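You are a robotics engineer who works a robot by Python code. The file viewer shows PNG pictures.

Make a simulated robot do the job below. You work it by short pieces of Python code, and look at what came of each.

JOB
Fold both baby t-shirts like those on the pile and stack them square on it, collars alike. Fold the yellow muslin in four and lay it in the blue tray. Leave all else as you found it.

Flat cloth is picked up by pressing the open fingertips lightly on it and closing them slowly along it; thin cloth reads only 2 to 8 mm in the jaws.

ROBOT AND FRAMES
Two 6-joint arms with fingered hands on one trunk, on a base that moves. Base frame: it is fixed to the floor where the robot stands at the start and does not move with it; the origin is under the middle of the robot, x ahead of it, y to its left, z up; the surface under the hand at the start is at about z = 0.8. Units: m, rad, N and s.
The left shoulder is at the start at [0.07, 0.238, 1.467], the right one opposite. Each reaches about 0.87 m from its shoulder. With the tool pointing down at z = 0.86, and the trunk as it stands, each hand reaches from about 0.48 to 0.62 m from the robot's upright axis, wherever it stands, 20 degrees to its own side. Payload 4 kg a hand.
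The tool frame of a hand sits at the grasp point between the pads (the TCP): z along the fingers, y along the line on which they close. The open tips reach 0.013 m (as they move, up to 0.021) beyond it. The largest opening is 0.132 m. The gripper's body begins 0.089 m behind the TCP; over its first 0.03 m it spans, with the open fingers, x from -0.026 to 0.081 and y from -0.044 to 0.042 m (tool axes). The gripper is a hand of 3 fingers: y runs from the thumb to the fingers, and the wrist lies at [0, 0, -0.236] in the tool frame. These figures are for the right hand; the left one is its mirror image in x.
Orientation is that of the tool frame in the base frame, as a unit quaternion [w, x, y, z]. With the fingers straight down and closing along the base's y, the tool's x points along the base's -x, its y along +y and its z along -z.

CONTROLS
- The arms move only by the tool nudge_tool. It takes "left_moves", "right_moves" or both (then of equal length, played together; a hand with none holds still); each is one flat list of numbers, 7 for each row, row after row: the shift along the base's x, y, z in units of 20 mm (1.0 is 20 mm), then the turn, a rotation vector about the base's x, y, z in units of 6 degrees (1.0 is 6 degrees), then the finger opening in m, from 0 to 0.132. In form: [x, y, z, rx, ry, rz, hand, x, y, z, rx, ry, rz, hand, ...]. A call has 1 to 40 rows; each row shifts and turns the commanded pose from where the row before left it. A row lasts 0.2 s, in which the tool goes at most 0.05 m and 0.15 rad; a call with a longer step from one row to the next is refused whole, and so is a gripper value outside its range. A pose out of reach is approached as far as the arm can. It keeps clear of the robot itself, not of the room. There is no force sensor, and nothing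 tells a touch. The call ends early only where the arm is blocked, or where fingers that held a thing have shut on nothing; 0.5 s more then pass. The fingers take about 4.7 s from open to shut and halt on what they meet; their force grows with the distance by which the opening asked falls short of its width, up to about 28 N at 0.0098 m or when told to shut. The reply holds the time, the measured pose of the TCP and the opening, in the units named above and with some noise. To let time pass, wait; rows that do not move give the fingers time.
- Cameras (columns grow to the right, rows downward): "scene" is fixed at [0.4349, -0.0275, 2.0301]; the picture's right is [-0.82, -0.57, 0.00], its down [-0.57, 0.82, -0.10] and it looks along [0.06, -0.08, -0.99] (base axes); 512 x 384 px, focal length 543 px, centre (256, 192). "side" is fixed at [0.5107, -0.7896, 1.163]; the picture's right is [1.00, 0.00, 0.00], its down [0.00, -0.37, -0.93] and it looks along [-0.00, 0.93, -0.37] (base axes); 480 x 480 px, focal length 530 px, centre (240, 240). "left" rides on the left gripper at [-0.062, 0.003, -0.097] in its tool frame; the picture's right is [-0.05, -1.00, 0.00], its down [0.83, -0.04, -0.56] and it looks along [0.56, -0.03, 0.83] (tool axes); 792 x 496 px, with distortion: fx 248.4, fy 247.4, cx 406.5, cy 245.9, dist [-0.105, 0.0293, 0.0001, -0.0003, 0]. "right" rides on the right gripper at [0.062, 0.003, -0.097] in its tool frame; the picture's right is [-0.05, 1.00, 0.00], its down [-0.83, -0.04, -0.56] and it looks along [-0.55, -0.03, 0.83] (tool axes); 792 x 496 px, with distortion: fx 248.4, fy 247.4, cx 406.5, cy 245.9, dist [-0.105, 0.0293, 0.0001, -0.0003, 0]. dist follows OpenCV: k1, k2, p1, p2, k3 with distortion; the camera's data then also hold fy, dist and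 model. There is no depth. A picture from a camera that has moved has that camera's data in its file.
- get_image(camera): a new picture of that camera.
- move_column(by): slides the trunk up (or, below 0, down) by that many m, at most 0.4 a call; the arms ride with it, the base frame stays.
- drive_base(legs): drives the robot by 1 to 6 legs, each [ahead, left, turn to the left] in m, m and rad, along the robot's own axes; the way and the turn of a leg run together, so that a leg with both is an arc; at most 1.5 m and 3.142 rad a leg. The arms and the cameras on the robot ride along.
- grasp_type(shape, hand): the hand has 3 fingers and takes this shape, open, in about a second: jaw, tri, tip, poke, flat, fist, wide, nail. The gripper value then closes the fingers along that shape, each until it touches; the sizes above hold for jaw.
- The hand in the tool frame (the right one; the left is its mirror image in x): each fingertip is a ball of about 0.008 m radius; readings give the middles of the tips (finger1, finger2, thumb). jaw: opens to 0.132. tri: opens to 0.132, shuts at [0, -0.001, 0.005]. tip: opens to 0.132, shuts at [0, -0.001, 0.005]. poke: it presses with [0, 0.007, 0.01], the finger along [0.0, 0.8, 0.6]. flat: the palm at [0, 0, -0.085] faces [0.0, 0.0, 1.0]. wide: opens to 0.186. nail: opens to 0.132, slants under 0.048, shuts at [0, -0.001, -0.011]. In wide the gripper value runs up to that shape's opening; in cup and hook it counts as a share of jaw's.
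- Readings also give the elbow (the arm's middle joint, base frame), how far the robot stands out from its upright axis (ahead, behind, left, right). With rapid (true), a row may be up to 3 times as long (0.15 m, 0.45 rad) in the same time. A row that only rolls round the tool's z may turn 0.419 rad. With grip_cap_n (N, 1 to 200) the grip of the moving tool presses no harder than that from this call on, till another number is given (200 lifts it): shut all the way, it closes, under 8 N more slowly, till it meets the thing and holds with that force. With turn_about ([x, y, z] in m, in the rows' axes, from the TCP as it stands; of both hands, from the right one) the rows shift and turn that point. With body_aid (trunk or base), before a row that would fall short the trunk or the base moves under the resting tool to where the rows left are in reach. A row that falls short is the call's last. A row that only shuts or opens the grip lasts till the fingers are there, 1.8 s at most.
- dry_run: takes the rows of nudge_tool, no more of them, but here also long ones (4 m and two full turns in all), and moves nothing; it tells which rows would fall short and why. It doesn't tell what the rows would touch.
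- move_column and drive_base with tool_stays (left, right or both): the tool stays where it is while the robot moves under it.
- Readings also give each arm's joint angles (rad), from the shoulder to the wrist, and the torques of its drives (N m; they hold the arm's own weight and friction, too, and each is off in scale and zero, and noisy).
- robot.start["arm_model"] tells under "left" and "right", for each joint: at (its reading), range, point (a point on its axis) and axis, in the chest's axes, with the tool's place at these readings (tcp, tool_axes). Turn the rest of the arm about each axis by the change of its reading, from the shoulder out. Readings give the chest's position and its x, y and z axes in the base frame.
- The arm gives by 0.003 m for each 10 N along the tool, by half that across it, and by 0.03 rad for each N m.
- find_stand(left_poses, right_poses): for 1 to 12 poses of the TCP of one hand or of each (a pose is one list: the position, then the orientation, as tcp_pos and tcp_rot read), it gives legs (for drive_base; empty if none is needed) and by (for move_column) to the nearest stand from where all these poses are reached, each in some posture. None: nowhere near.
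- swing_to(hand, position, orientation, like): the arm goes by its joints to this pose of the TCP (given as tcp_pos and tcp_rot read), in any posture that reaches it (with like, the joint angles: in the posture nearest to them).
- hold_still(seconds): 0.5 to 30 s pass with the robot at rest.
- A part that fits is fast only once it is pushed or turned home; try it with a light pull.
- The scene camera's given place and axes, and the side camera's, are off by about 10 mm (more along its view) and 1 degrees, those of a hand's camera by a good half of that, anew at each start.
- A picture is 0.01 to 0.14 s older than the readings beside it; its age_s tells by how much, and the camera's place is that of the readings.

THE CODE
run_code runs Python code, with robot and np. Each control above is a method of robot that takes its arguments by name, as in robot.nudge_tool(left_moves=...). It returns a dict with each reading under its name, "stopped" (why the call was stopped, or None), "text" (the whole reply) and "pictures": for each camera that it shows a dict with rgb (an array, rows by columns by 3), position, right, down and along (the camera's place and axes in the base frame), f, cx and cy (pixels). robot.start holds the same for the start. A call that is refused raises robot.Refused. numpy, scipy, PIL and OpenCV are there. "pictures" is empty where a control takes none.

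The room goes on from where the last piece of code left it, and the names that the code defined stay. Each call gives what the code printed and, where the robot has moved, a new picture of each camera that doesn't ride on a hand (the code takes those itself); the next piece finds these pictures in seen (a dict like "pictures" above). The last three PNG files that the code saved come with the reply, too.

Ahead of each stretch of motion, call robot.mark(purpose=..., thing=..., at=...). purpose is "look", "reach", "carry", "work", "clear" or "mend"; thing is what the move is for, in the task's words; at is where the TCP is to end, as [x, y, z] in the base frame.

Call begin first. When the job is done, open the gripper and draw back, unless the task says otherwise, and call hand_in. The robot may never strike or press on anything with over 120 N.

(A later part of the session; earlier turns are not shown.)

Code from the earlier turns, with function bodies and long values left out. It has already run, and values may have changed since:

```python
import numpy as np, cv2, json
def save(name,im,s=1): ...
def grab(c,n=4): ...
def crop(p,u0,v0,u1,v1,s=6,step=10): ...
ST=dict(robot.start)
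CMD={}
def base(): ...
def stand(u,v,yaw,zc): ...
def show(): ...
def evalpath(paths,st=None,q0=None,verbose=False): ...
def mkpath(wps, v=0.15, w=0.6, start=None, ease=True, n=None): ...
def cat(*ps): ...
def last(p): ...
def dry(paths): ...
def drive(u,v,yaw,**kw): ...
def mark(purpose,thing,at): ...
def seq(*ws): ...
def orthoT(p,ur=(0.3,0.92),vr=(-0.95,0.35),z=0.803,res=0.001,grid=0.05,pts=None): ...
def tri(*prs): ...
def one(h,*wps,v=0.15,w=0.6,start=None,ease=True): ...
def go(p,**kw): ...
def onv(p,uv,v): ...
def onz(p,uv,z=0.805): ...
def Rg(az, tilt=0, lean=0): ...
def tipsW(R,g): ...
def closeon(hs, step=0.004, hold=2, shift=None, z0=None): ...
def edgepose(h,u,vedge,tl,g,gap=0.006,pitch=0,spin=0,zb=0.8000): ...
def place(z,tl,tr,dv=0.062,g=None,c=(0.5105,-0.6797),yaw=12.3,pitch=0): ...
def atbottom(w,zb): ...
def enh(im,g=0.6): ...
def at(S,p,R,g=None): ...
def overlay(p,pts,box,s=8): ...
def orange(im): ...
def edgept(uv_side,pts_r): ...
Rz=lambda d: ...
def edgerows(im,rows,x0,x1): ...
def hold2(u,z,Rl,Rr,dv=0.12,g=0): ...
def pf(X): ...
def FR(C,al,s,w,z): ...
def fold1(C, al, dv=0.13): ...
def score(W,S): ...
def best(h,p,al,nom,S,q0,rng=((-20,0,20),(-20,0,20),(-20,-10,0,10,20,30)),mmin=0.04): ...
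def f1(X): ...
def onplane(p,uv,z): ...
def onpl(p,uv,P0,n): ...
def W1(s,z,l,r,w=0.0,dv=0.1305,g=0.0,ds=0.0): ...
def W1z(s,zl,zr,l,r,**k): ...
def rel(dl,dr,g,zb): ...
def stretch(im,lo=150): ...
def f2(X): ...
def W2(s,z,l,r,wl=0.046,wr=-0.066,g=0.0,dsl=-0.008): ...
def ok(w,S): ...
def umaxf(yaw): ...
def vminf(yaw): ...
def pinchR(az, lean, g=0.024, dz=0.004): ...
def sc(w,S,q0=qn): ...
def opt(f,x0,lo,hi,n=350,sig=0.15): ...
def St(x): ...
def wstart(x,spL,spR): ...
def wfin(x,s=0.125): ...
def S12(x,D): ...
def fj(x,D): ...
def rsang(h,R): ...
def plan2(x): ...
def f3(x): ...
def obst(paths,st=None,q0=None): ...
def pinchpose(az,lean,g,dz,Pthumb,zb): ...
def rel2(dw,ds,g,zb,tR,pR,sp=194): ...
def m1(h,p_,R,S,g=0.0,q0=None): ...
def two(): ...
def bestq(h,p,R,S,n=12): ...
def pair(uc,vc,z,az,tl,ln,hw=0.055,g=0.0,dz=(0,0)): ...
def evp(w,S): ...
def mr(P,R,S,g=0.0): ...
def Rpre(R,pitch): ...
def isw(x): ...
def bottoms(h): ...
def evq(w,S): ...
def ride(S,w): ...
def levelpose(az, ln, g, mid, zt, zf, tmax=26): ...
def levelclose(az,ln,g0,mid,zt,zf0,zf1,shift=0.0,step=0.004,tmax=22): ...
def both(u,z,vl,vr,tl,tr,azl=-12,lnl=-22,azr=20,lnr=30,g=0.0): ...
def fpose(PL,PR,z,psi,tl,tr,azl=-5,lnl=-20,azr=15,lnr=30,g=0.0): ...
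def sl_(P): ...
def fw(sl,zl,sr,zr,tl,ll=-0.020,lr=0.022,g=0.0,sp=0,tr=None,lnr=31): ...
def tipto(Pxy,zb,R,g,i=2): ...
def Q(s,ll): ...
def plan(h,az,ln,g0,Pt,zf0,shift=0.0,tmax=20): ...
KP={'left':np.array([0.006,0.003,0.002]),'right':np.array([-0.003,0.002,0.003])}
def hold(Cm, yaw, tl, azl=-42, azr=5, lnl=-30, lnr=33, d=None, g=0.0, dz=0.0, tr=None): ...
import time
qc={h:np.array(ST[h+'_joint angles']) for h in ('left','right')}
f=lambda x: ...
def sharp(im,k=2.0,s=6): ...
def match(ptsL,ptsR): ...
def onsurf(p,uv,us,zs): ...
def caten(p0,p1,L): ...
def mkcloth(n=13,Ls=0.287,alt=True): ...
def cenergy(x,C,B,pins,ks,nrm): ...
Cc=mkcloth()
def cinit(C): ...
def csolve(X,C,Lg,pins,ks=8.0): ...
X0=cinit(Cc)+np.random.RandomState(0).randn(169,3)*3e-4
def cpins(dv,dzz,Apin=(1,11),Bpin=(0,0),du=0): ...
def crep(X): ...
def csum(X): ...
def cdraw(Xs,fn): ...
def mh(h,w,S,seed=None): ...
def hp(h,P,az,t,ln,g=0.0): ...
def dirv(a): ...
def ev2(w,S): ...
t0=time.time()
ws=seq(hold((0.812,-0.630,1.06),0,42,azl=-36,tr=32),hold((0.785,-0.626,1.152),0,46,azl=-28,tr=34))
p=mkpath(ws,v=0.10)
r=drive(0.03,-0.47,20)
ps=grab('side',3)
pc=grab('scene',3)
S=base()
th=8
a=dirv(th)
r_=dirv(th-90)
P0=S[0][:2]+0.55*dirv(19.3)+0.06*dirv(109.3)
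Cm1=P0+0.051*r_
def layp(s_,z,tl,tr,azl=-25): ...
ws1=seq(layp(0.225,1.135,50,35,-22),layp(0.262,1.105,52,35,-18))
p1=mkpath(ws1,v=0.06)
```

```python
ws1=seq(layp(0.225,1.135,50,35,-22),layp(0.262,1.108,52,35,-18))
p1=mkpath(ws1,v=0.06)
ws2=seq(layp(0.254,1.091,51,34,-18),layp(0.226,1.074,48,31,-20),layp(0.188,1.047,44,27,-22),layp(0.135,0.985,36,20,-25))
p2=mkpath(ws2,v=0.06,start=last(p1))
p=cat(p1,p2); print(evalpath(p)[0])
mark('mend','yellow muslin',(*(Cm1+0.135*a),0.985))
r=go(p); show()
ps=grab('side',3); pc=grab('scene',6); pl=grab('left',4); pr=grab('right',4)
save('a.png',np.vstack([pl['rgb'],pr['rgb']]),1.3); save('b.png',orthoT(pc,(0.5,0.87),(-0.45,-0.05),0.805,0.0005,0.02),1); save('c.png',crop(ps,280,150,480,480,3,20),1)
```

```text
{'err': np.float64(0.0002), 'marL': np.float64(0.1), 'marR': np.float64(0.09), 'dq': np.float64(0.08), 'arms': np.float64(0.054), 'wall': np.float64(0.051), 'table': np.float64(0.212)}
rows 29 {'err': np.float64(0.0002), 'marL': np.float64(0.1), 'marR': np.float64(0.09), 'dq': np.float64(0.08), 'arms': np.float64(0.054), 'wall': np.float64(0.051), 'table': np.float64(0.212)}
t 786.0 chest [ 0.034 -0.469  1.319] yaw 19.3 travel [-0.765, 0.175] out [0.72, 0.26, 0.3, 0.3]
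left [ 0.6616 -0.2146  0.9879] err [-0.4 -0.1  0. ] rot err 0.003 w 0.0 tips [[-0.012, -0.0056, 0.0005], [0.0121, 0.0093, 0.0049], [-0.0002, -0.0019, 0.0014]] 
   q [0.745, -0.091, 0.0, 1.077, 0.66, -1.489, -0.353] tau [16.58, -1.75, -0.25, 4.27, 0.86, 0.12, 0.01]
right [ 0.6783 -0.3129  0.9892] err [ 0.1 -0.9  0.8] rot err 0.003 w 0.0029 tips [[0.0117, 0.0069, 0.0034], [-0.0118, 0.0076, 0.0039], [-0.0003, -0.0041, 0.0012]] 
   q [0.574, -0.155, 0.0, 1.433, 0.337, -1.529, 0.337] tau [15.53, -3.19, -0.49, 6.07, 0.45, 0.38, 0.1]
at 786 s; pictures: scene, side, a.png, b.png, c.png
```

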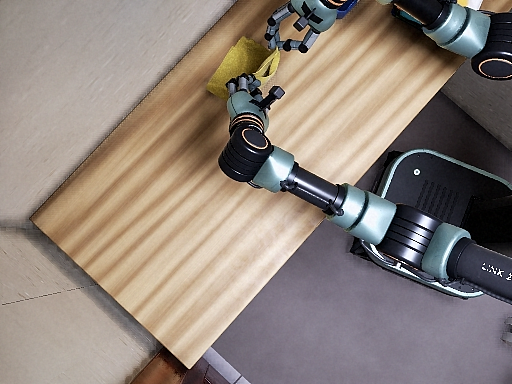

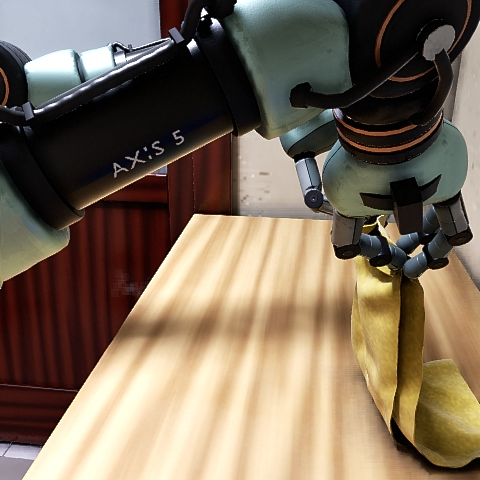

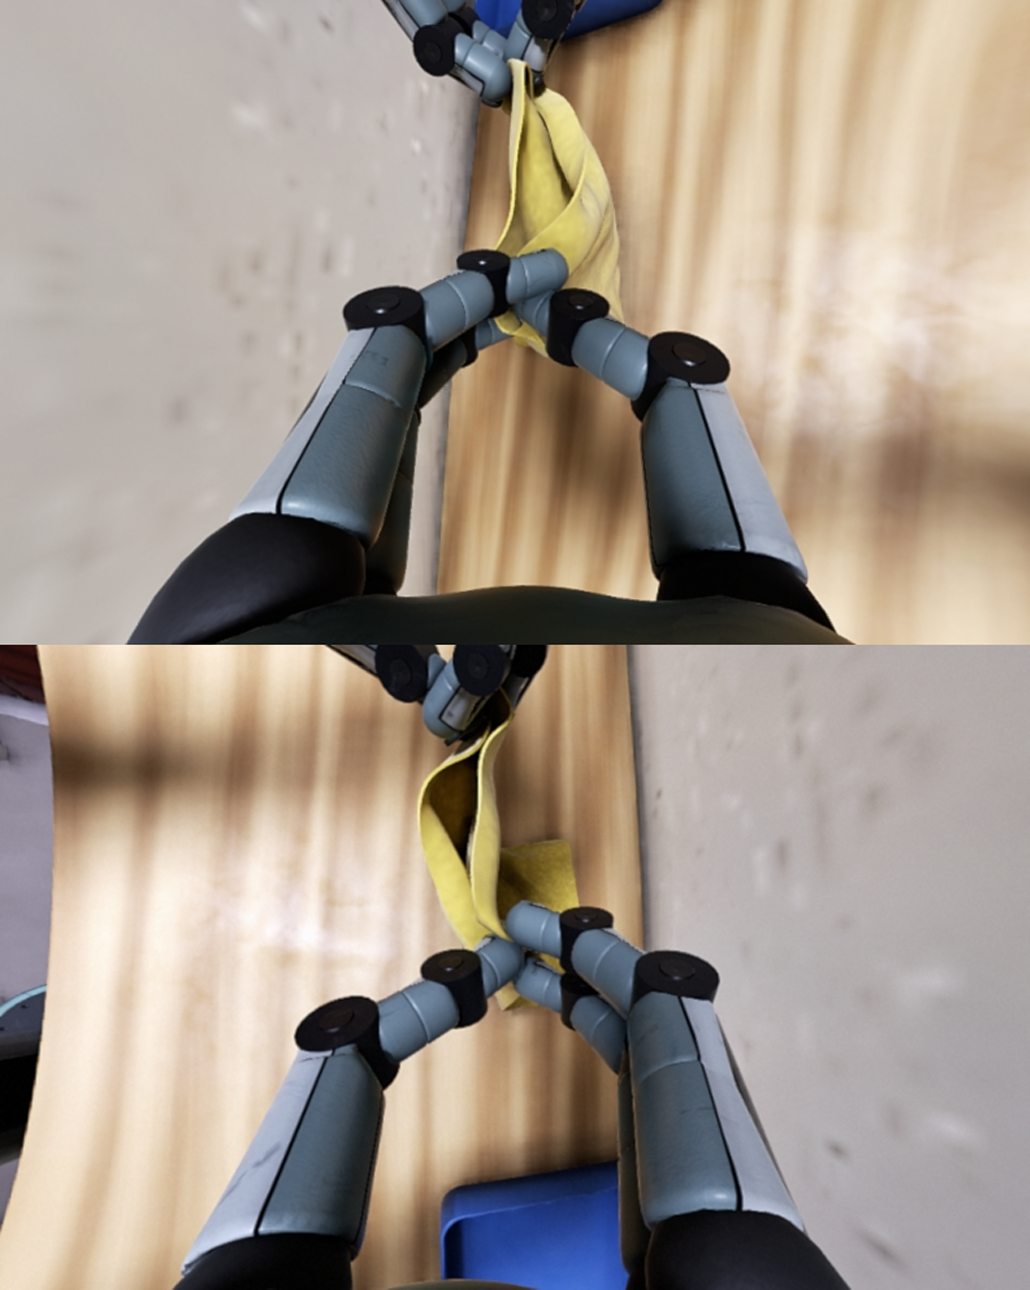

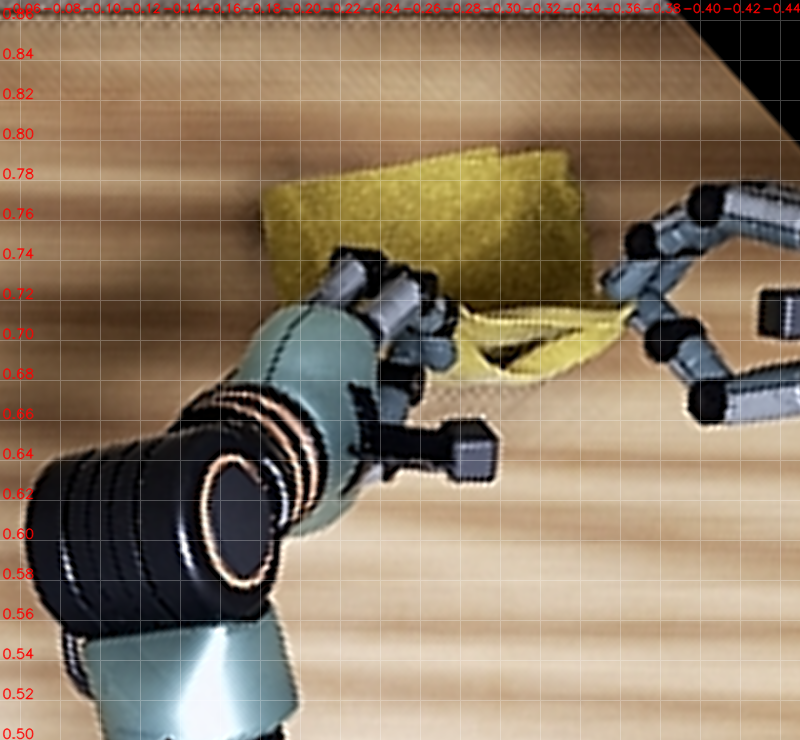

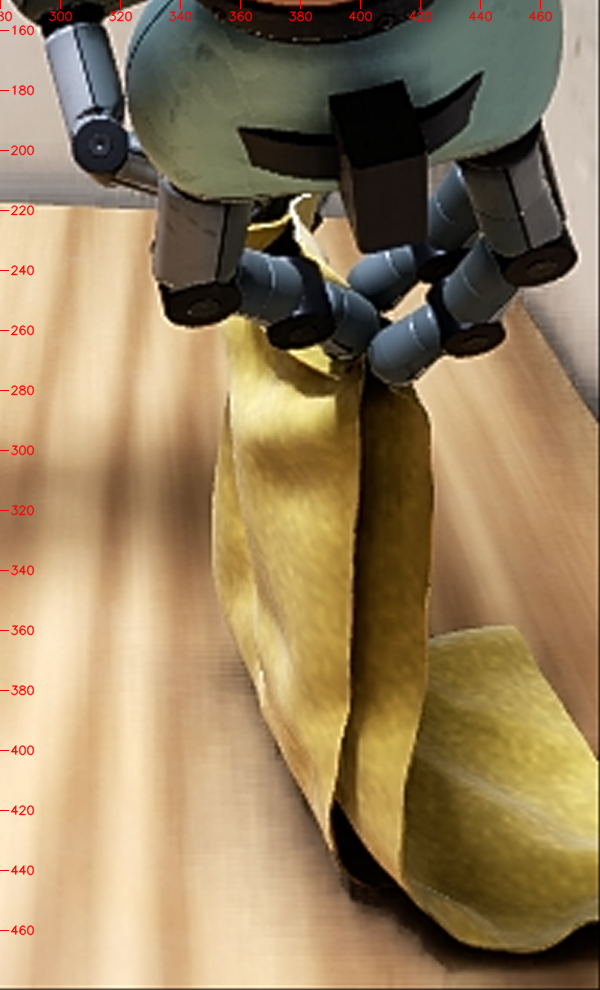

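```python
def lay2(sl,zl,sr,zr,tl,tr,azl=-25,azr=5,d=0.102,gr=0.0):
    return {'left':hp('left',[*(Cm1+sl*a-r_*d/2),zl],th+azl,tl,-30),'right':hp('right',[*(Cm1+sr*a+r_*d/2),zr],th+azr,tr,33,gr)}
ws=seq(lay2(0.07,0.925,0.075,0.925,28,8),lay2(0.002,0.862,0.014,0.866,21,-5),lay2(-0.032,0.820,-0.010,0.823,16,-10,d=0.099))
p=mkpath(ws,v=0.06)
print(evalpath(p)[0]); print(dry(p))
for h in p: w=p[h][-1]; print(h,np.round(w[0]+tipsW(w[1],0)-[0,0,0.008],4))
```

```text
{'err': np.float64(0.0002), 'marL': np.float64(0.07), 'marR': np.float64(0.04), 'dq': np.float64(0.04), 'arms': np.float64(0.055), 'wall': np.float64(0.173), 'table': np.float64(0.063)}
every row is in reach
left fingertips at the last pose, as now bent (base frame): [[0.457, -0.304, 0.829], [0.479, -0.291, 0.816], [0.464, -0.295, 0.823]]
right fingertips at the last pose, as now bent (base frame): [[0.498, -0.378, 0.83], [0.501, -0.398, 0.817], [0.49, -0.391, 0.827]]
left [[ 0.5086 -0.2332  0.8077]
 [ 0.5025 -0.2531  0.8197]
 [ 0.4891 -0.2401  0.8105]]
right [[ 0.5397 -0.3157  0.8206]
 [ 0.5442 -0.3353  0.8076]
 [ 0.5263 -0.3313  0.8174]]
at 786 s; pictures: scene, side
```

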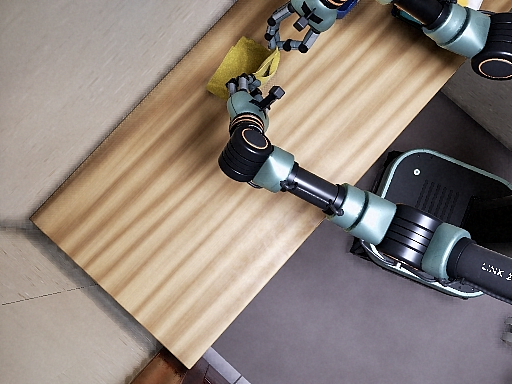

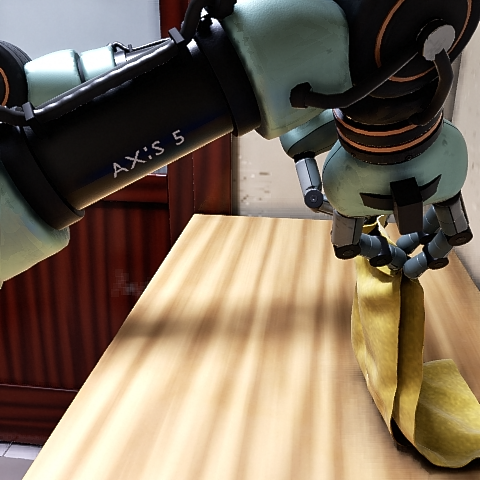

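```python
mark('mend','yellow muslin',(0.52,-0.285,0.822))
r=go(p); show()
ps=grab('side',6); pc=grab('scene',6); pl=grab('left',4); pr=grab('right',4)
save('a.png',np.vstack([pl['rgb'],pr['rgb']]),1.3); save('b.png',orthoT(pc,(0.44,0.84),(-0.45,-0.05),0.805,0.0005,0.02),1); save('c.png',crop(ps,140,300,480,480,3.5,20),1)
```

```text
rows 21 {'err': np.float64(0.0002), 'marL': np.float64(0.07), 'marR': np.float64(0.04), 'dq': np.float64(0.04), 'arms': np.float64(0.055), 'wall': np.float64(0.173), 'table': np.float64(0.063)}
t 790.8 chest [ 0.034 -0.469  1.319] yaw 19.3 travel [-0.765, 0.175] out [0.59, 0.26, 0.3, 0.3]
left [ 0.4975 -0.2396  0.824 ] err [ 0.2 -0.3  0.1] rot err 0.002 w 0.0 tips [[-0.012, -0.0056, 0.0005], [0.0121, 0.0093, 0.0049], [-0.0002, -0.0019, 0.0014]] 
   q [0.365, -0.099, 0.0, 1.267, 0.492, -1.665, -0.482] tau [11.68, -1.69, -0.27, 4.47, 0.5, -0.08, 0.12]
right [ 0.5364 -0.3309  0.8274] err [ 0.5 -0.5 -0. ] rot err 0.004 w 0.0029 tips [[0.0117, 0.0069, 0.0034], [-0.0118, 0.0076, 0.0039], [-0.0003, -0.0041, 0.0012]] 
   q [0.442, -0.148, 0.0, 1.148, 0.464, -1.67, 0.155] tau [12.49, -2.67, -0.5, 6.19, 0.56, -0.03, 0.1]
at 791 s; pictures: scene, side, a.png, b.png, c.png
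```

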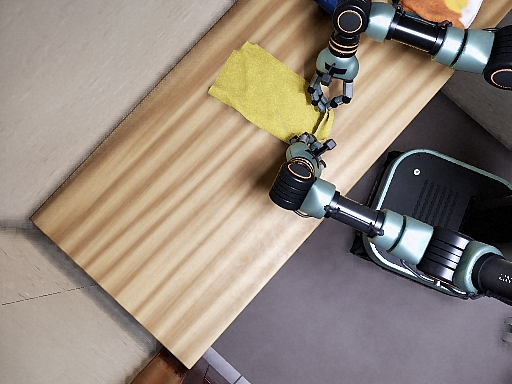

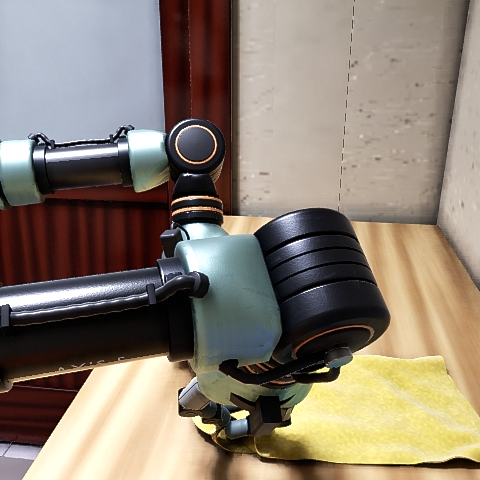

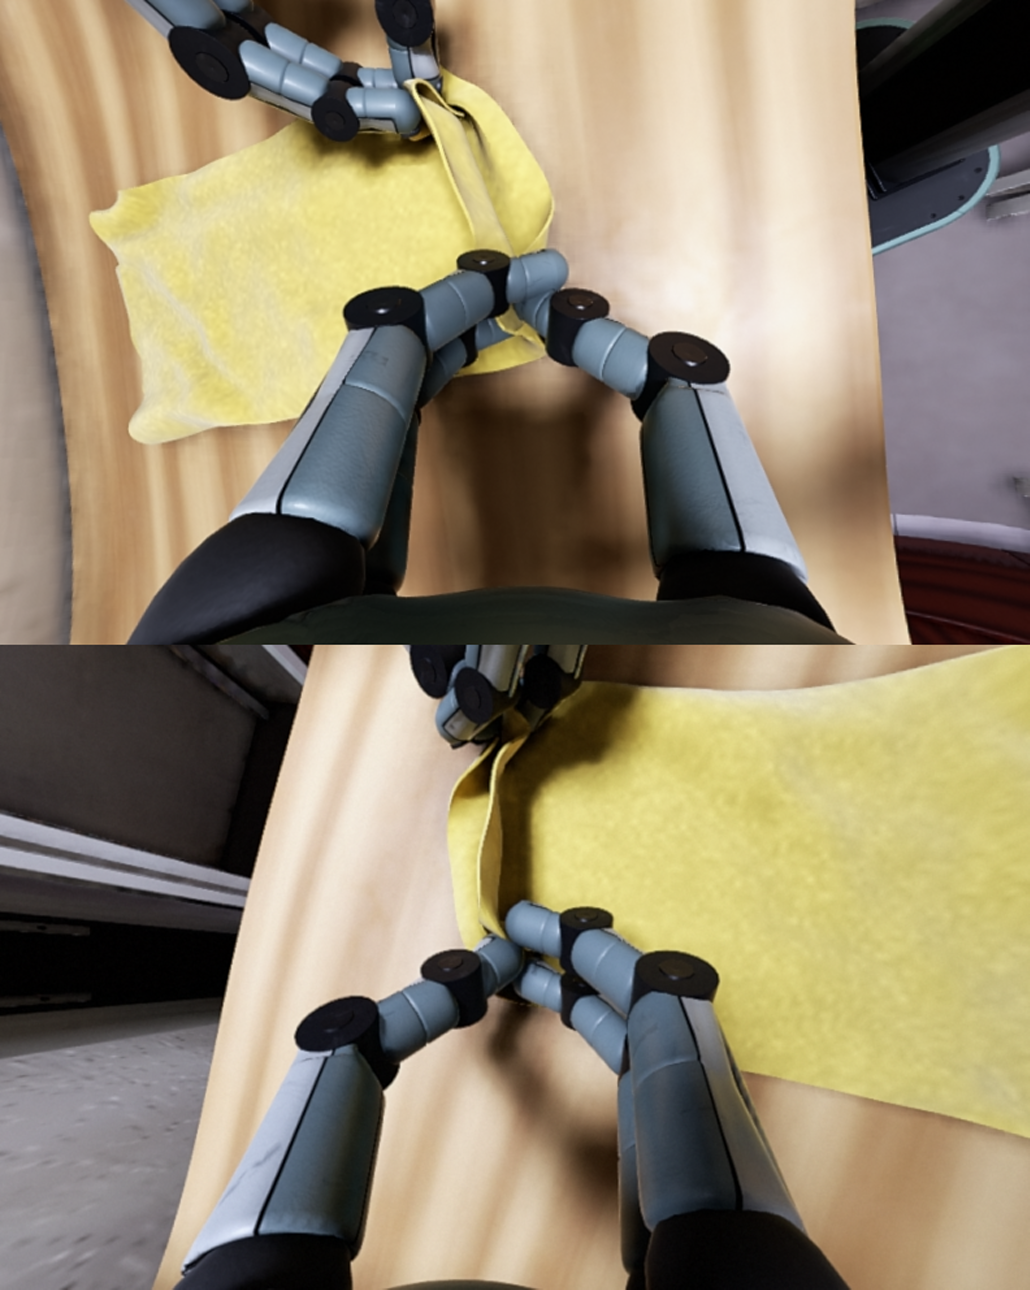

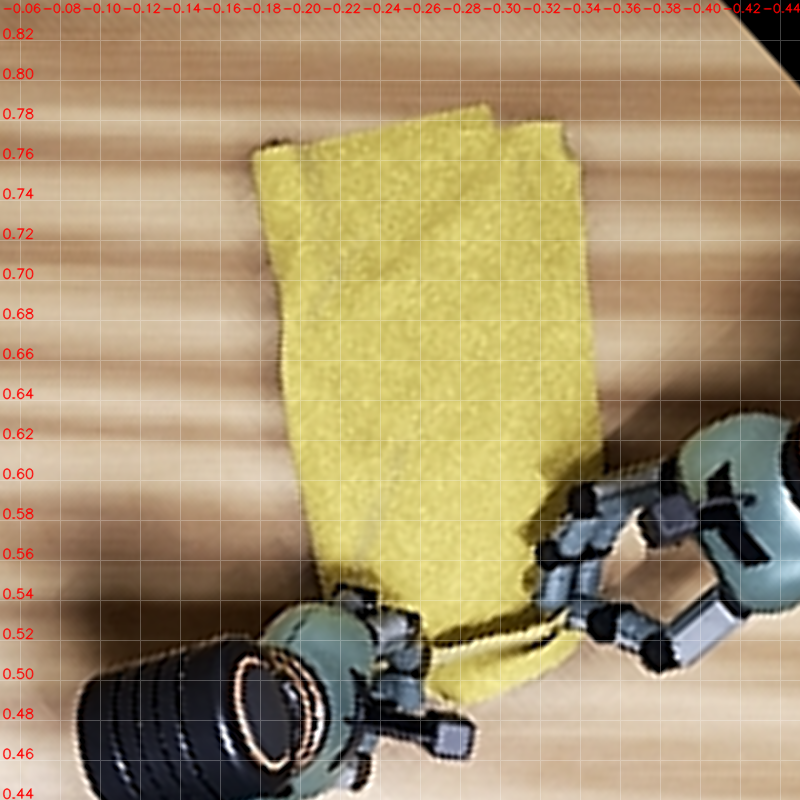

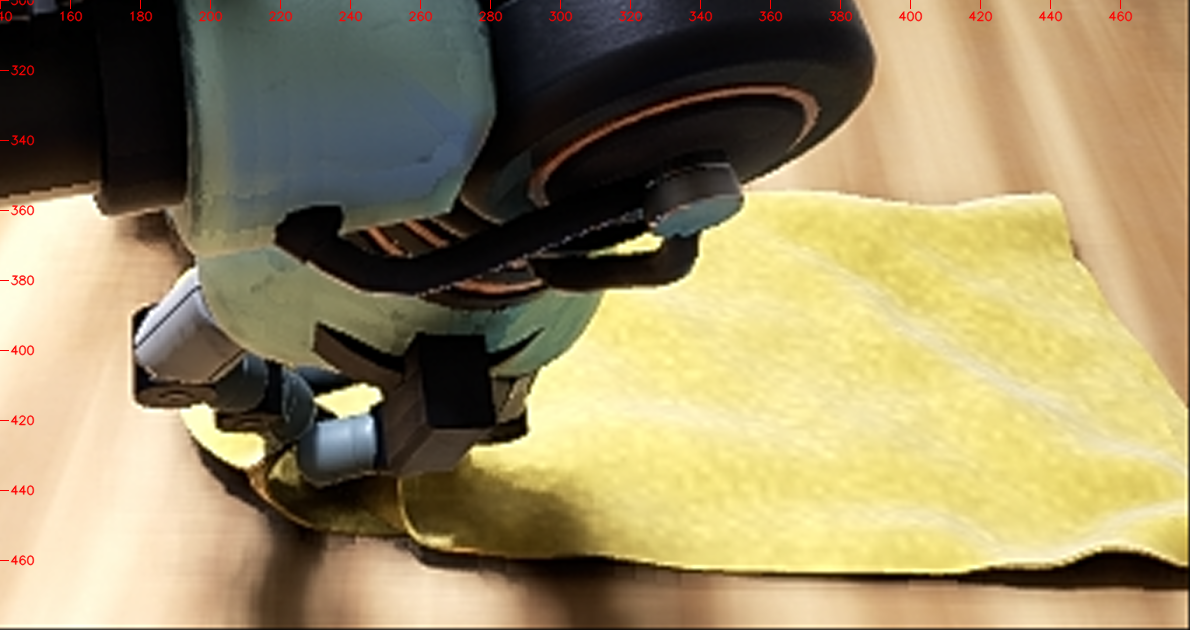

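```python
w0=CMD['right']
p=one('right',(w0[0]+[0,0,0.004]-0.004*np.r_[a,0],w0[1],0.035),(w0[0]+[0,0,0.05]+0.004*np.r_[r_,0],Rg(th+5,-5,33),0.06),v=0.06)
mark('mend','yellow muslin',tuple(p['right'][-1][0]))
r=go(p); show()
time.sleep(0.5)
ps=grab('side',6); pc=grab('scene',6); pl=grab('left',6); pr=grab('right',6)
save('a.png',np.vstack([pl['rgb'],pr['rgb']]),1.3); save('b.png',sharp(orthoT(pr,(0.45,0.65),(-0.40,-0.18),0.805,0.00025,0.02),1,10),1); save('c.png',crop(ps,140,340,380,480,4.5,20),1)
```

```text
rows 11 {'err': np.float64(0.0001), 'marL': np.float64(1.0), 'marR': np.float64(0.0), 'dq': np.float64(0.06), 'arms': np.float64(0.056), 'wall': np.float64(0.179), 'table': np.float64(0.064)}
t 793.9 chest [ 0.034 -0.469  1.319] yaw 19.3 travel [-0.765, 0.175] out [0.59, 0.26, 0.3, 0.3]
left [ 0.4975 -0.2391  0.8241] err [0.3 0.2 0.2] rot err 0.005 w 0.0 tips [[-0.012, -0.0056, 0.0005], [0.0121, 0.0093, 0.0049], [-0.0002, -0.0019, 0.0014]] 
   q [0.367, -0.099, 0.0, 1.267, 0.492, -1.665, -0.48] tau [11.71, -2.54, -0.11, 4.46, 0.6, -0.03, 0.04]
right [ 0.5359 -0.335   0.8776] err [-0.6 -0.6  0.2] rot err 0.003 w 0.0592 tips [[0.0125, 0.0382, 0.0051], [-0.0118, 0.0376, 0.0048], [0.0001, -0.0392, 0.0041]] 
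   q [0.37, -0.173, 0.0, 1.421, 0.429, -1.768, 0.234] tau [12.74, -2.81, -0.24, 5.81, 0.64, 0.02, 0.08]
at 794 s; pictures: scene, side, a.png, b.png, c.png
```

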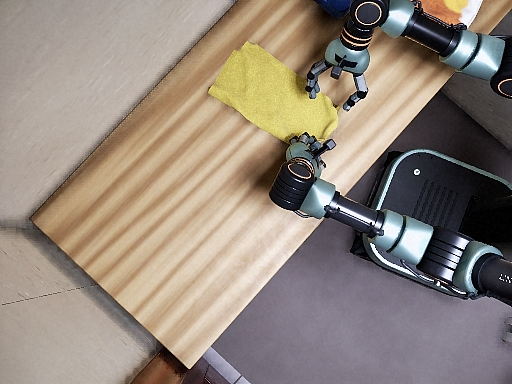

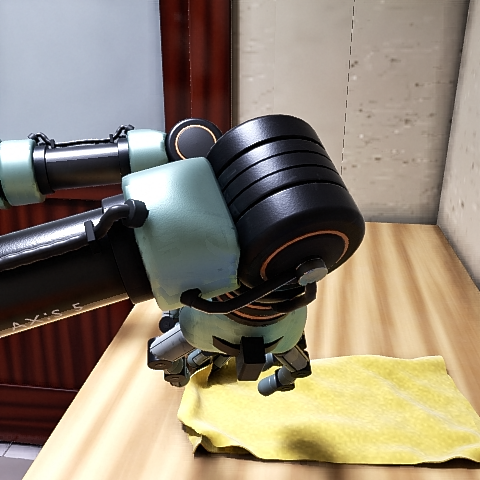

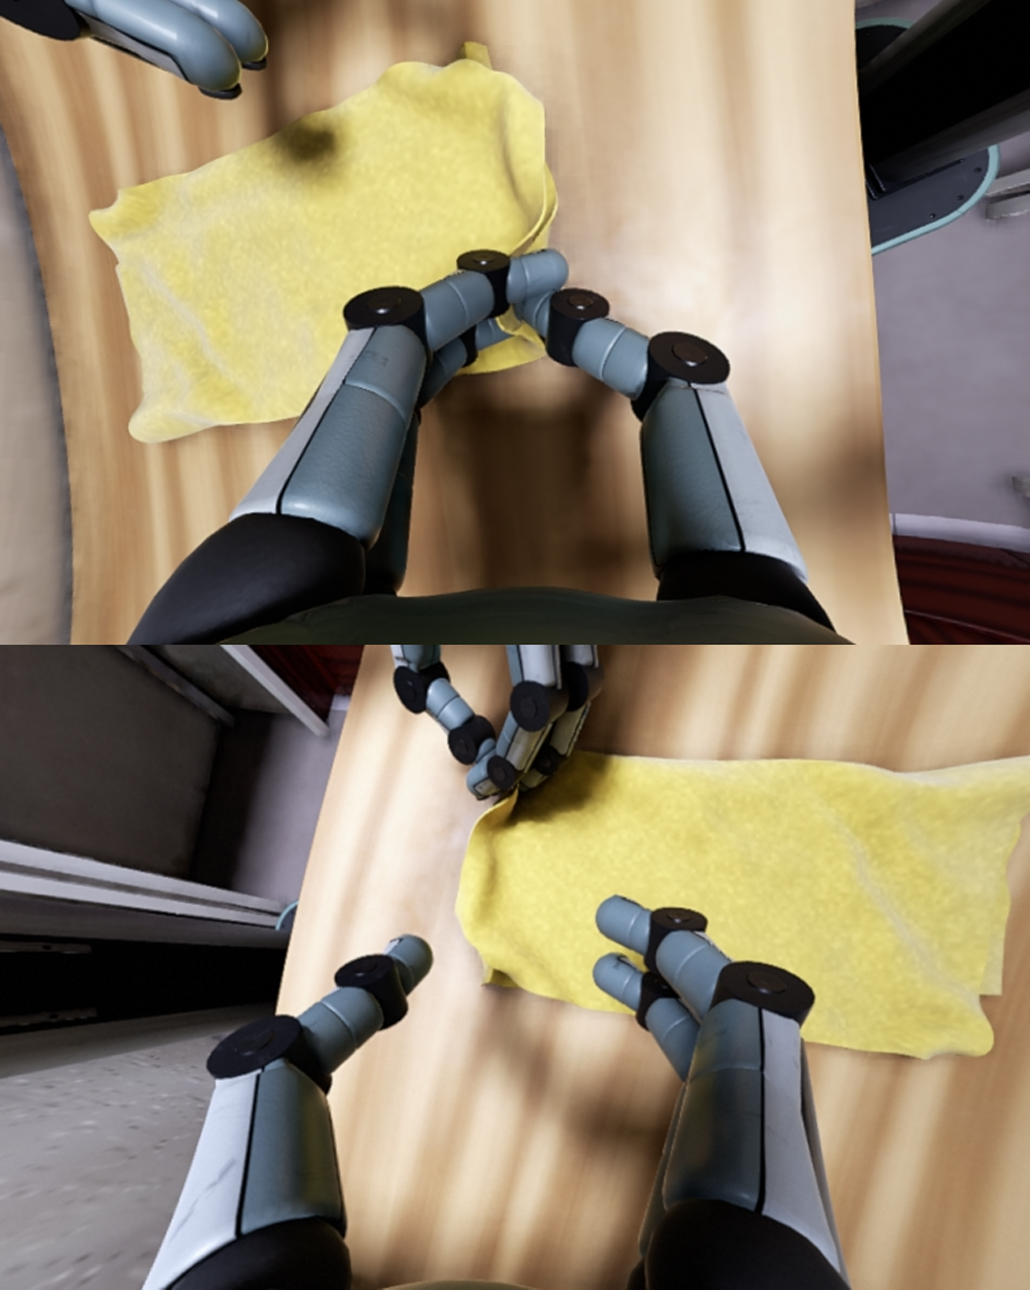

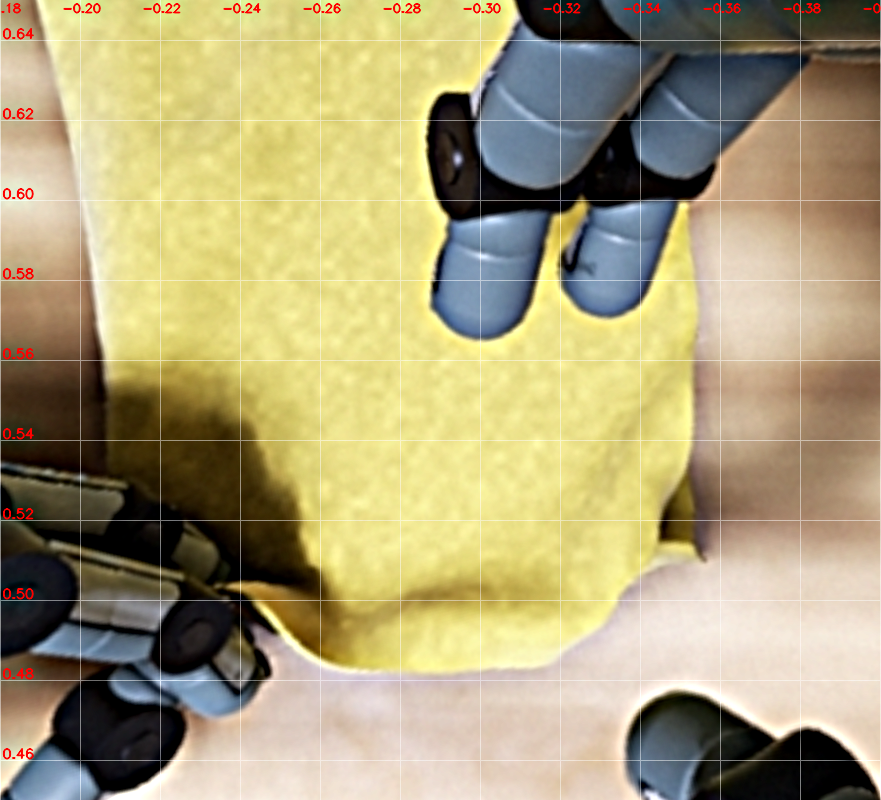

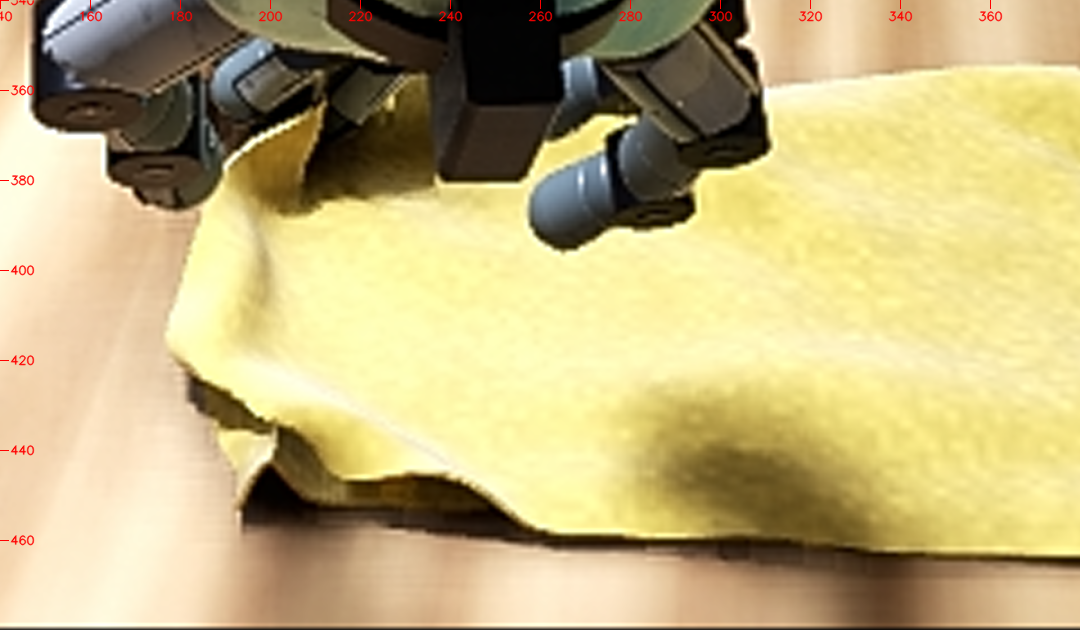

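```python
ps=grab('side',12); pl=grab('left',12); pr=grab('right',12)
save('a.png',sharp(crop(pl,270,15,450,215,5,10),1.5,12),1); save('b.png',sharp(crop(pr,335,100,465,300,5,10),1.5,12),1); save('c.png',sharp(enh(crop(ps,165,390,285,475,9,10),1.3),1,14),1)
```

```text
at 794 s; pictures: a.png, b.png, c.png
```

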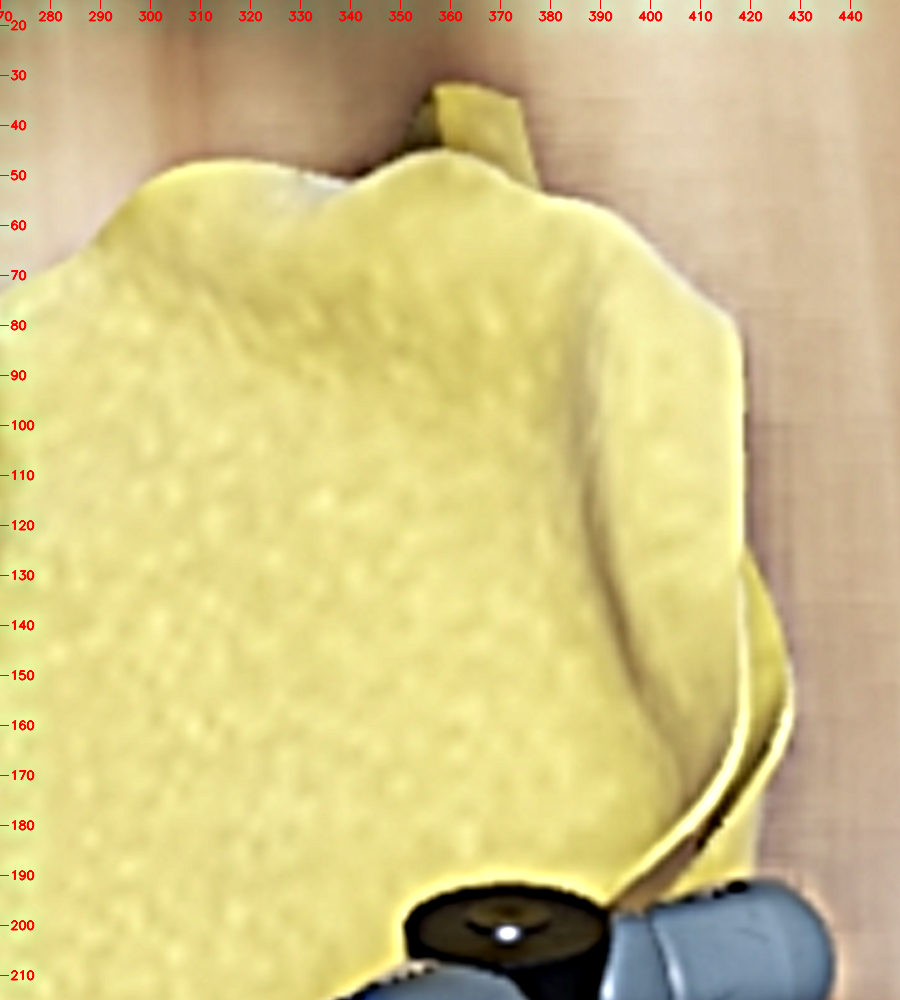

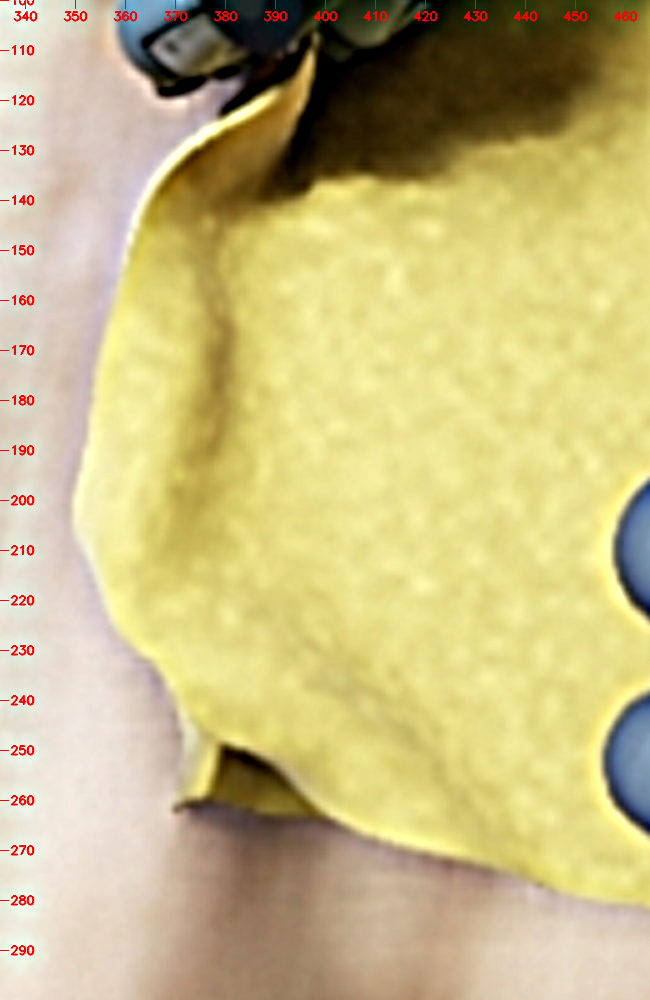

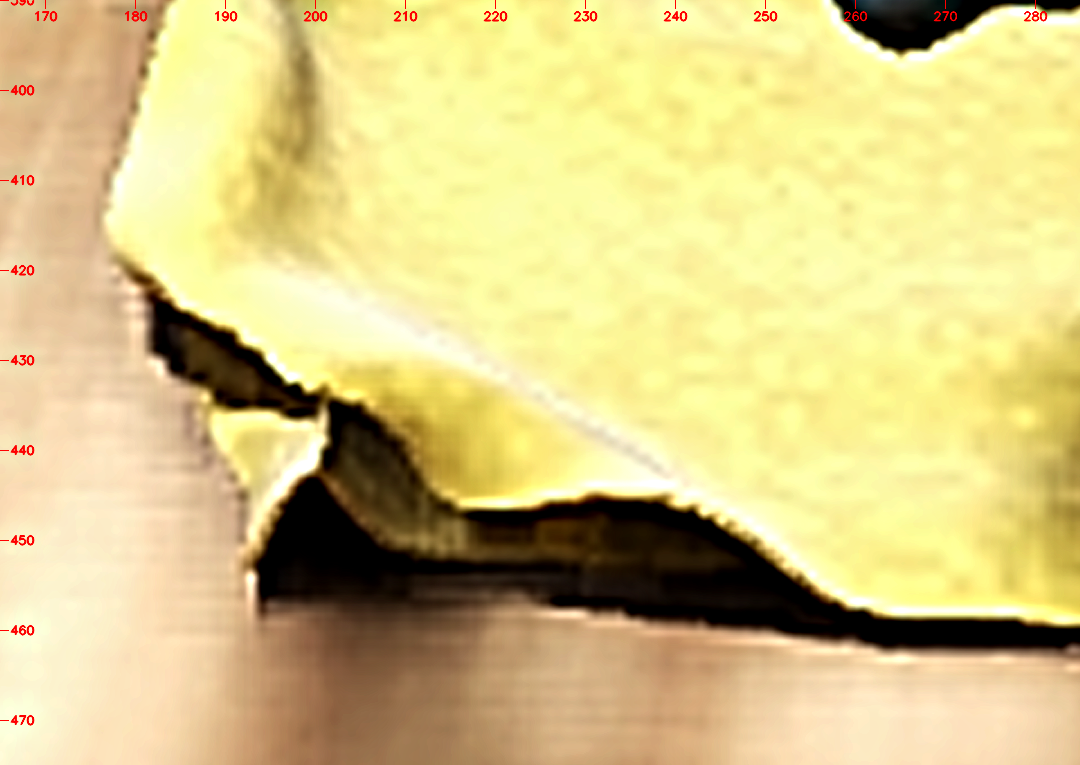

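```python
print('B tip',tri((pl,(373.5,35)),(pr,(370,261.5)),(ps,(193,455))))
print('B tent',tri((pl,(357,32.5)),(ps,(200,442))))
print('A tip?',tri((pl,(359,45.5)),(pr,(379,249)),(ps,(202,434))))
print('A bend',tri((pl,(417,80)),(pr,(350,203)),(ps,(177,417))))
print('A hump',tri((pl,(315,47)),(ps,(236,445))))
print('B edge',[f(onz(ps,uv,0.803)) for uv in [(208,452),(225,453),(245,454)]],'A edge',[f(onz(ps,uv,0.805)) for uv in [(262,458),(285,459),(330,461)]],[f(onz(pr,uv,0.805)) for uv in [(445,278),(464,281)]])
PL=CMD['left'][0]+CMD['left'][1]@KP['left']; print('left pin',PL)
S=base(); t0=time.time(); out=[]
Pt=np.array([0.516,-0.338])
for du,dv,dy in [(0,0,0),(-0.04,0,0),(-0.07,0,0),(-0.04,0.04,0),(-0.07,0.04,0),(-0.04,0.08,0),(-0.07,0.08,0),(-0.1,0.05,0)]:
    Sx=stand(0.031+du,-0.470+dv,19.3+dy,1.319)
    mL=[(round(mh('left',hp('left',PL,th-25,t,ln),Sx)[0],2),t,ln) for t,ln in((16,-30),(16,-42))]
    mR=[]
    for ln in (5,12,20):
        w,cl_=plan('right',14,ln,0.045,Pt,0.803)
        mR.append((ln,round(mh('right',w,Sx)[0],2),round(mh('right',cl_[-1],Sx)[0],2)))
    print((du,dv),mL,mR)
```

```text
B tip (array([ 0.5102, -0.3566,  0.804 ]), array([0.0005, 0.0009, 0.0007]))
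B tent (array([ 0.5166, -0.3519,  0.8147]), array([0.0002, 0.0002]))
A tip? (array([ 0.5165, -0.3435,  0.8156]), array([0.0006, 0.0007, 0.0005]))
A bend (array([ 0.487 , -0.3171,  0.8116]), array([0.0009, 0.0013, 0.001 ]))
A hump (array([ 0.5464, -0.352 ,  0.8136]), array([0.0029, 0.0029]))
B edge [(0.523, -0.351), (0.539, -0.35), (0.557, -0.349)] A edge [(0.573, -0.354), (0.593, -0.353), (0.633, -0.35)] [(0.568, -0.354), (0.582, -0.353)]
left pin [ 0.50188161 -0.23584893  0.82      ]
(0, 0) [(0.07, 16, -30), (0.18, 16, -42)] [(5, -0.32, -0.76), (12, -0.21, -0.58), (20, -0.16, -0.3)]
(-0.04, 0) [(0.11, 16, -30), (0.22, 16, -42)] [(5, -0.13, -0.22), (12, -0.1, -0.22), (20, -0.06, -0.17)]
(-0.07, 0) [(0.14, 16, -30), (-0.18, 16, -42)] [(5, -0.04, -0.13), (12, -0.02, -0.14), (20, 0.02, -0.1)]
(-0.04, 0.04) [(0.02, 16, -30), (0.13, 16, -42)] [(5, -0.1, -0.18), (12, -0.06, -0.17), (20, -0.0, -0.11)]
(-0.07, 0.04) [(0.06, 16, -30), (0.12, 16, -42)] [(5, -0.02, -0.1), (12, 0.02, -0.09), (20, 0.06, -0.03)]
(-0.04, 0.08) [(-0.08, 16, -30), (0.05, 16, -42)] [(5, -0.05, -0.12), (12, 0.0, -0.09), (20, 0.07, -0.03)]
(-0.07, 0.08) [(-0.02, 16, -30), (0.09, 16, -42)] [(5, 0.03, -0.04), (12, 0.07, -0.02), (20, 0.13, 0.04)]
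(-0.1, 0.05) [(0.09, 16, -30), (-0.49, 16, -42)] [(5, 0.07, -0.01), (12, 0.1, -0.0), (20, 0.14, 0.05)]
at 794 s; pictures: none, as the robot has not moved
```

```python
t0=time.time(); out=[]
Pt=np.array([0.517,-0.338])
for du,dv,dy in [(-0.07,0.02,0),(-0.07,0.05,0),(-0.09,0.0,0),(-0.09,0.03,0),(-0.09,0.06,0),(-0.11,0.04,0),(-0.08,-0.03,6),(-0.08,0.0,6),(-0.09,0.10,-6),(-0.09,0.13,-10)]:
    Sx=stand(0.031+du,-0.470+dv,19.3+dy,1.319)
    mL=[(round(mh('left',hp('left',PL,th-25,t,ln),Sx)[0],2),t,ln) for t,ln in((16,-30),(22,-36))]
    mR=[]
    for ln in (6,12):
        w,cl_=plan('right',14,ln,0.048,Pt,0.803,tmax=8)
        mR.append((ln,round(mh('right',w,Sx)[0],2),round(mh('right',cl_[-1],Sx)[0],2)))
    print((du,dv,dy),mL,mR)
w,cl_=plan('right',14,10,0.048,Pt,0.803,tmax=8)
for x in [w]+cl_[2::3]: print(round(x[2],3),np.round(x[0]+tipsW(x[1],x[2])-[0,0,0.008],4).tolist())
```

```text
(-0.07, 0.02, 0) [(0.1, 16, -30), (0.14, 22, -36)] [(6, -0.02, -0.06), (12, 0.01, -0.02)]
(-0.07, 0.05, 0) [(0.04, 16, -30), (0.07, 22, -36)] [(6, 0.0, -0.03), (12, 0.04, 0.01)]
(-0.09, 0.0, 0) [(0.17, 16, -30), (0.2, 22, -36)] [(6, 0.02, -0.02), (12, 0.04, 0.02)]
(-0.09, 0.03, 0) [(0.11, 16, -30), (0.14, 22, -36)] [(6, 0.04, 0.0), (12, 0.07, 0.04)]
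(-0.09, 0.06, 0) [(0.05, 16, -30), (0.08, 22, -36)] [(6, 0.07, 0.03), (12, 0.1, 0.07)]
(-0.11, 0.04, 0) [(-0.08, 16, -30), (0.06, 22, -36)] [(6, 0.1, 0.06), (12, 0.12, 0.1)]
(-0.08, -0.03, 6) [(-0.36, 16, -30), (-0.13, 22, -36)] [(6, 0.05, 0.01), (12, 0.07, 0.04)]
(-0.08, 0.0, 6) [(-0.18, 16, -30), (-0.17, 22, -36)] [(6, 0.07, 0.03), (12, 0.09, 0.06)]
(-0.09, 0.1, -6) [(0.03, 16, -30), (0.06, 22, -36)] [(6, 0.04, 0.0), (12, 0.07, 0.05)]
(-0.09, 0.13, -10) [(0.01, 16, -30), (0.04, 22, -36)] [(6, 0.02, -0.01), (12, 0.06, 0.04)]
0.048 [[0.5772, -0.3112, 0.8072], [0.583, -0.3341, 0.803], [0.517, -0.3376, 0.8008]]
0.036 [[0.5714, -0.3126, 0.8071], [0.5771, -0.3356, 0.803], [0.5228, -0.3362, 0.8008]]
0.024 [[0.5656, -0.3141, 0.807], [0.5713, -0.337, 0.8028], [0.5287, -0.3347, 0.8008]]
0.012 [[0.5597, -0.3154, 0.8068], [0.5655, -0.3384, 0.8026], [0.5345, -0.3334, 0.8017]]
0.0 [[0.5539, -0.3167, 0.8067], [0.5597, -0.3397, 0.8025], [0.5403, -0.3321, 0.8032]]
at 794 s; pictures: none, as the robot has not moved
```

```python
mark('reach','yellow muslin',(0.548,-0.333,0.816))
r=drive(-0.059,-0.437,19.3,tool_stays='both'); print(r['stopped']); show()
AZ=10; LN=10; G0=0.048; Pt=np.array([0.517,-0.339]); mid=Pt+(G0/2+0.0085)*dirv(AZ)
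wg=levelpose(AZ,LN,G0,mid,0.8028,0.8028,8); cl_=levelclose(AZ,LN,G0,mid,0.8028,0.8028,0.8025,tmax=8)
p=one('right',(wg[0]+[0,0,0.028],wg[1],G0),v=0.06,w=0.4)
p=cat(p,one('right',wg,v=0.025,start=last(p)))
print(evalpath(p)[0]); print(dry(p))
print(np.round(CMD['left'][0]+CMD['left'][1]@KP['left'],4))
```

```text
None
t 796.8 chest [-0.056 -0.436  1.319] yaw 19.3 travel [-0.765, 0.175] out [0.67, 0.26, 0.3, 0.29]
left [ 0.497  -0.2395  0.8237] err [0. 0. 0.] rot err 0.000 w 0.0 tips [[-0.012, -0.0056, 0.0005], [0.0121, 0.0093, 0.0049], [-0.0002, -0.0019, 0.0014]] 
   q [0.709, -0.182, 0.0, 0.703, 0.452, -1.426, -0.508] tau [14.57, -4.88, 0.08, 4.37, 0.54, -0.15, 0.08]
right [ 0.5359 -0.3359  0.8773] err [0. 0. 0.] rot err 0.000 w 0.0592 tips [[0.0125, 0.0382, 0.0051], [-0.0118, 0.0376, 0.0048], [0.0001, -0.0392, 0.0041]] 
   q [0.628, -0.014, 0.0, 1.033, 0.572, -1.67, 0.145] tau [15.89, -1.2, -0.27, 5.87, 0.52, 0.11, 0.01]
{'err': np.float64(0.0001), 'marL': np.float64(1.0), 'marR': np.float64(0.06), 'dq': np.float64(0.1), 'arms': np.float64(0.039), 'wall': np.float64(0.212), 'table': np.float64(0.065)}
every row is in reach
right fingertips at the last pose, as now bent (base frame): [[0.544, -0.381, 0.815], [0.545, -0.405, 0.811], [0.468, -0.397, 0.81]]
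[ 0.5016 -0.2361  0.8198]
at 797 s; pictures: scene, side
```

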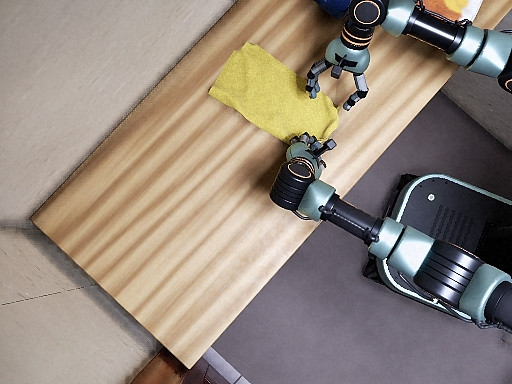

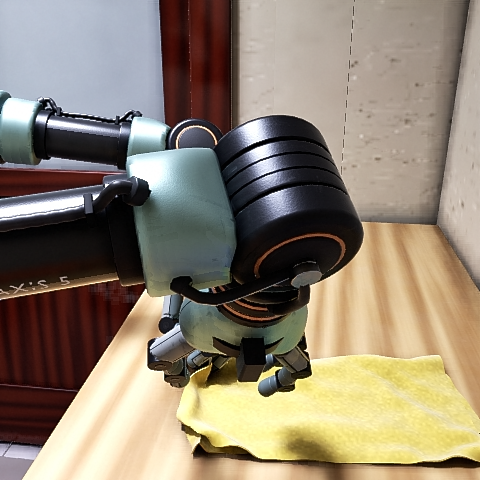

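```python
p2=cat(p,{'right':cl_[:7]})
print([round(x[2],3) for x in cl_])
r=go(p2); print(bottoms('right'),ST['right_opening'] if 'right_opening' in ST else ''); show()
ps=grab('side',10); pl=grab('left',6); pr=grab('right',6)
save('c.png',sharp(enh(crop(ps,165,370,325,480,7,10),1.2),1,14),1)
save('a.png',np.hstack([crop(pl,240,0,450,220,3.5,20),crop(pr,300,140,500,360,3.5,20)]),1)
```

```text
[0.044, 0.04, 0.036, 0.032, 0.028, 0.024, 0.02, 0.016, 0.012, 0.008, 0.004, 0.0, 0.0, 0.0]
rows 21 {'err': np.float64(0.0001), 'marL': np.float64(1.0), 'marR': np.float64(0.06), 'dq': np.float64(0.1), 'arms': np.float64(0.038), 'wall': np.float64(0.212), 'table': np.float64(0.065)}
[[ 0.5622 -0.3191  0.808 ]
 [ 0.5654 -0.342   0.804 ]
 [ 0.5358 -0.335   0.8054]] 
t 801.4 chest [-0.056 -0.436  1.319] yaw 19.3 travel [-0.765, 0.175] out [0.66, 0.26, 0.3, 0.3]
left [ 0.4965 -0.2394  0.8236] err [-0.4  0.2 -0.1] rot err 0.000 w 0.0 tips [[-0.012, -0.0056, 0.0005], [0.0121, 0.0093, 0.0049], [-0.0002, -0.0019, 0.0014]] 
   q [0.709, -0.182, 0.0, 0.7, 0.452, -1.424, -0.508] tau [15.43, -3.64, 0.03, 4.25, 0.63, -0.05, 0.07]
right [ 0.5494 -0.3339  0.817 ] err [0.2 0.2 0.7] rot err 0.008 w 0.0166 tips [[0.012, 0.0149, 0.0043], [-0.0115, 0.014, 0.0041], [0.0007, -0.0139, 0.0027]] 
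   q [0.578, -0.188, 0.0, 1.011, -0.005, -1.471, 0.258] tau [13.79, -2.79, -0.41, 5.82, 0.09, 0.19, 0.05]
at 801 s; pictures: scene, side, c.png, a.png
```

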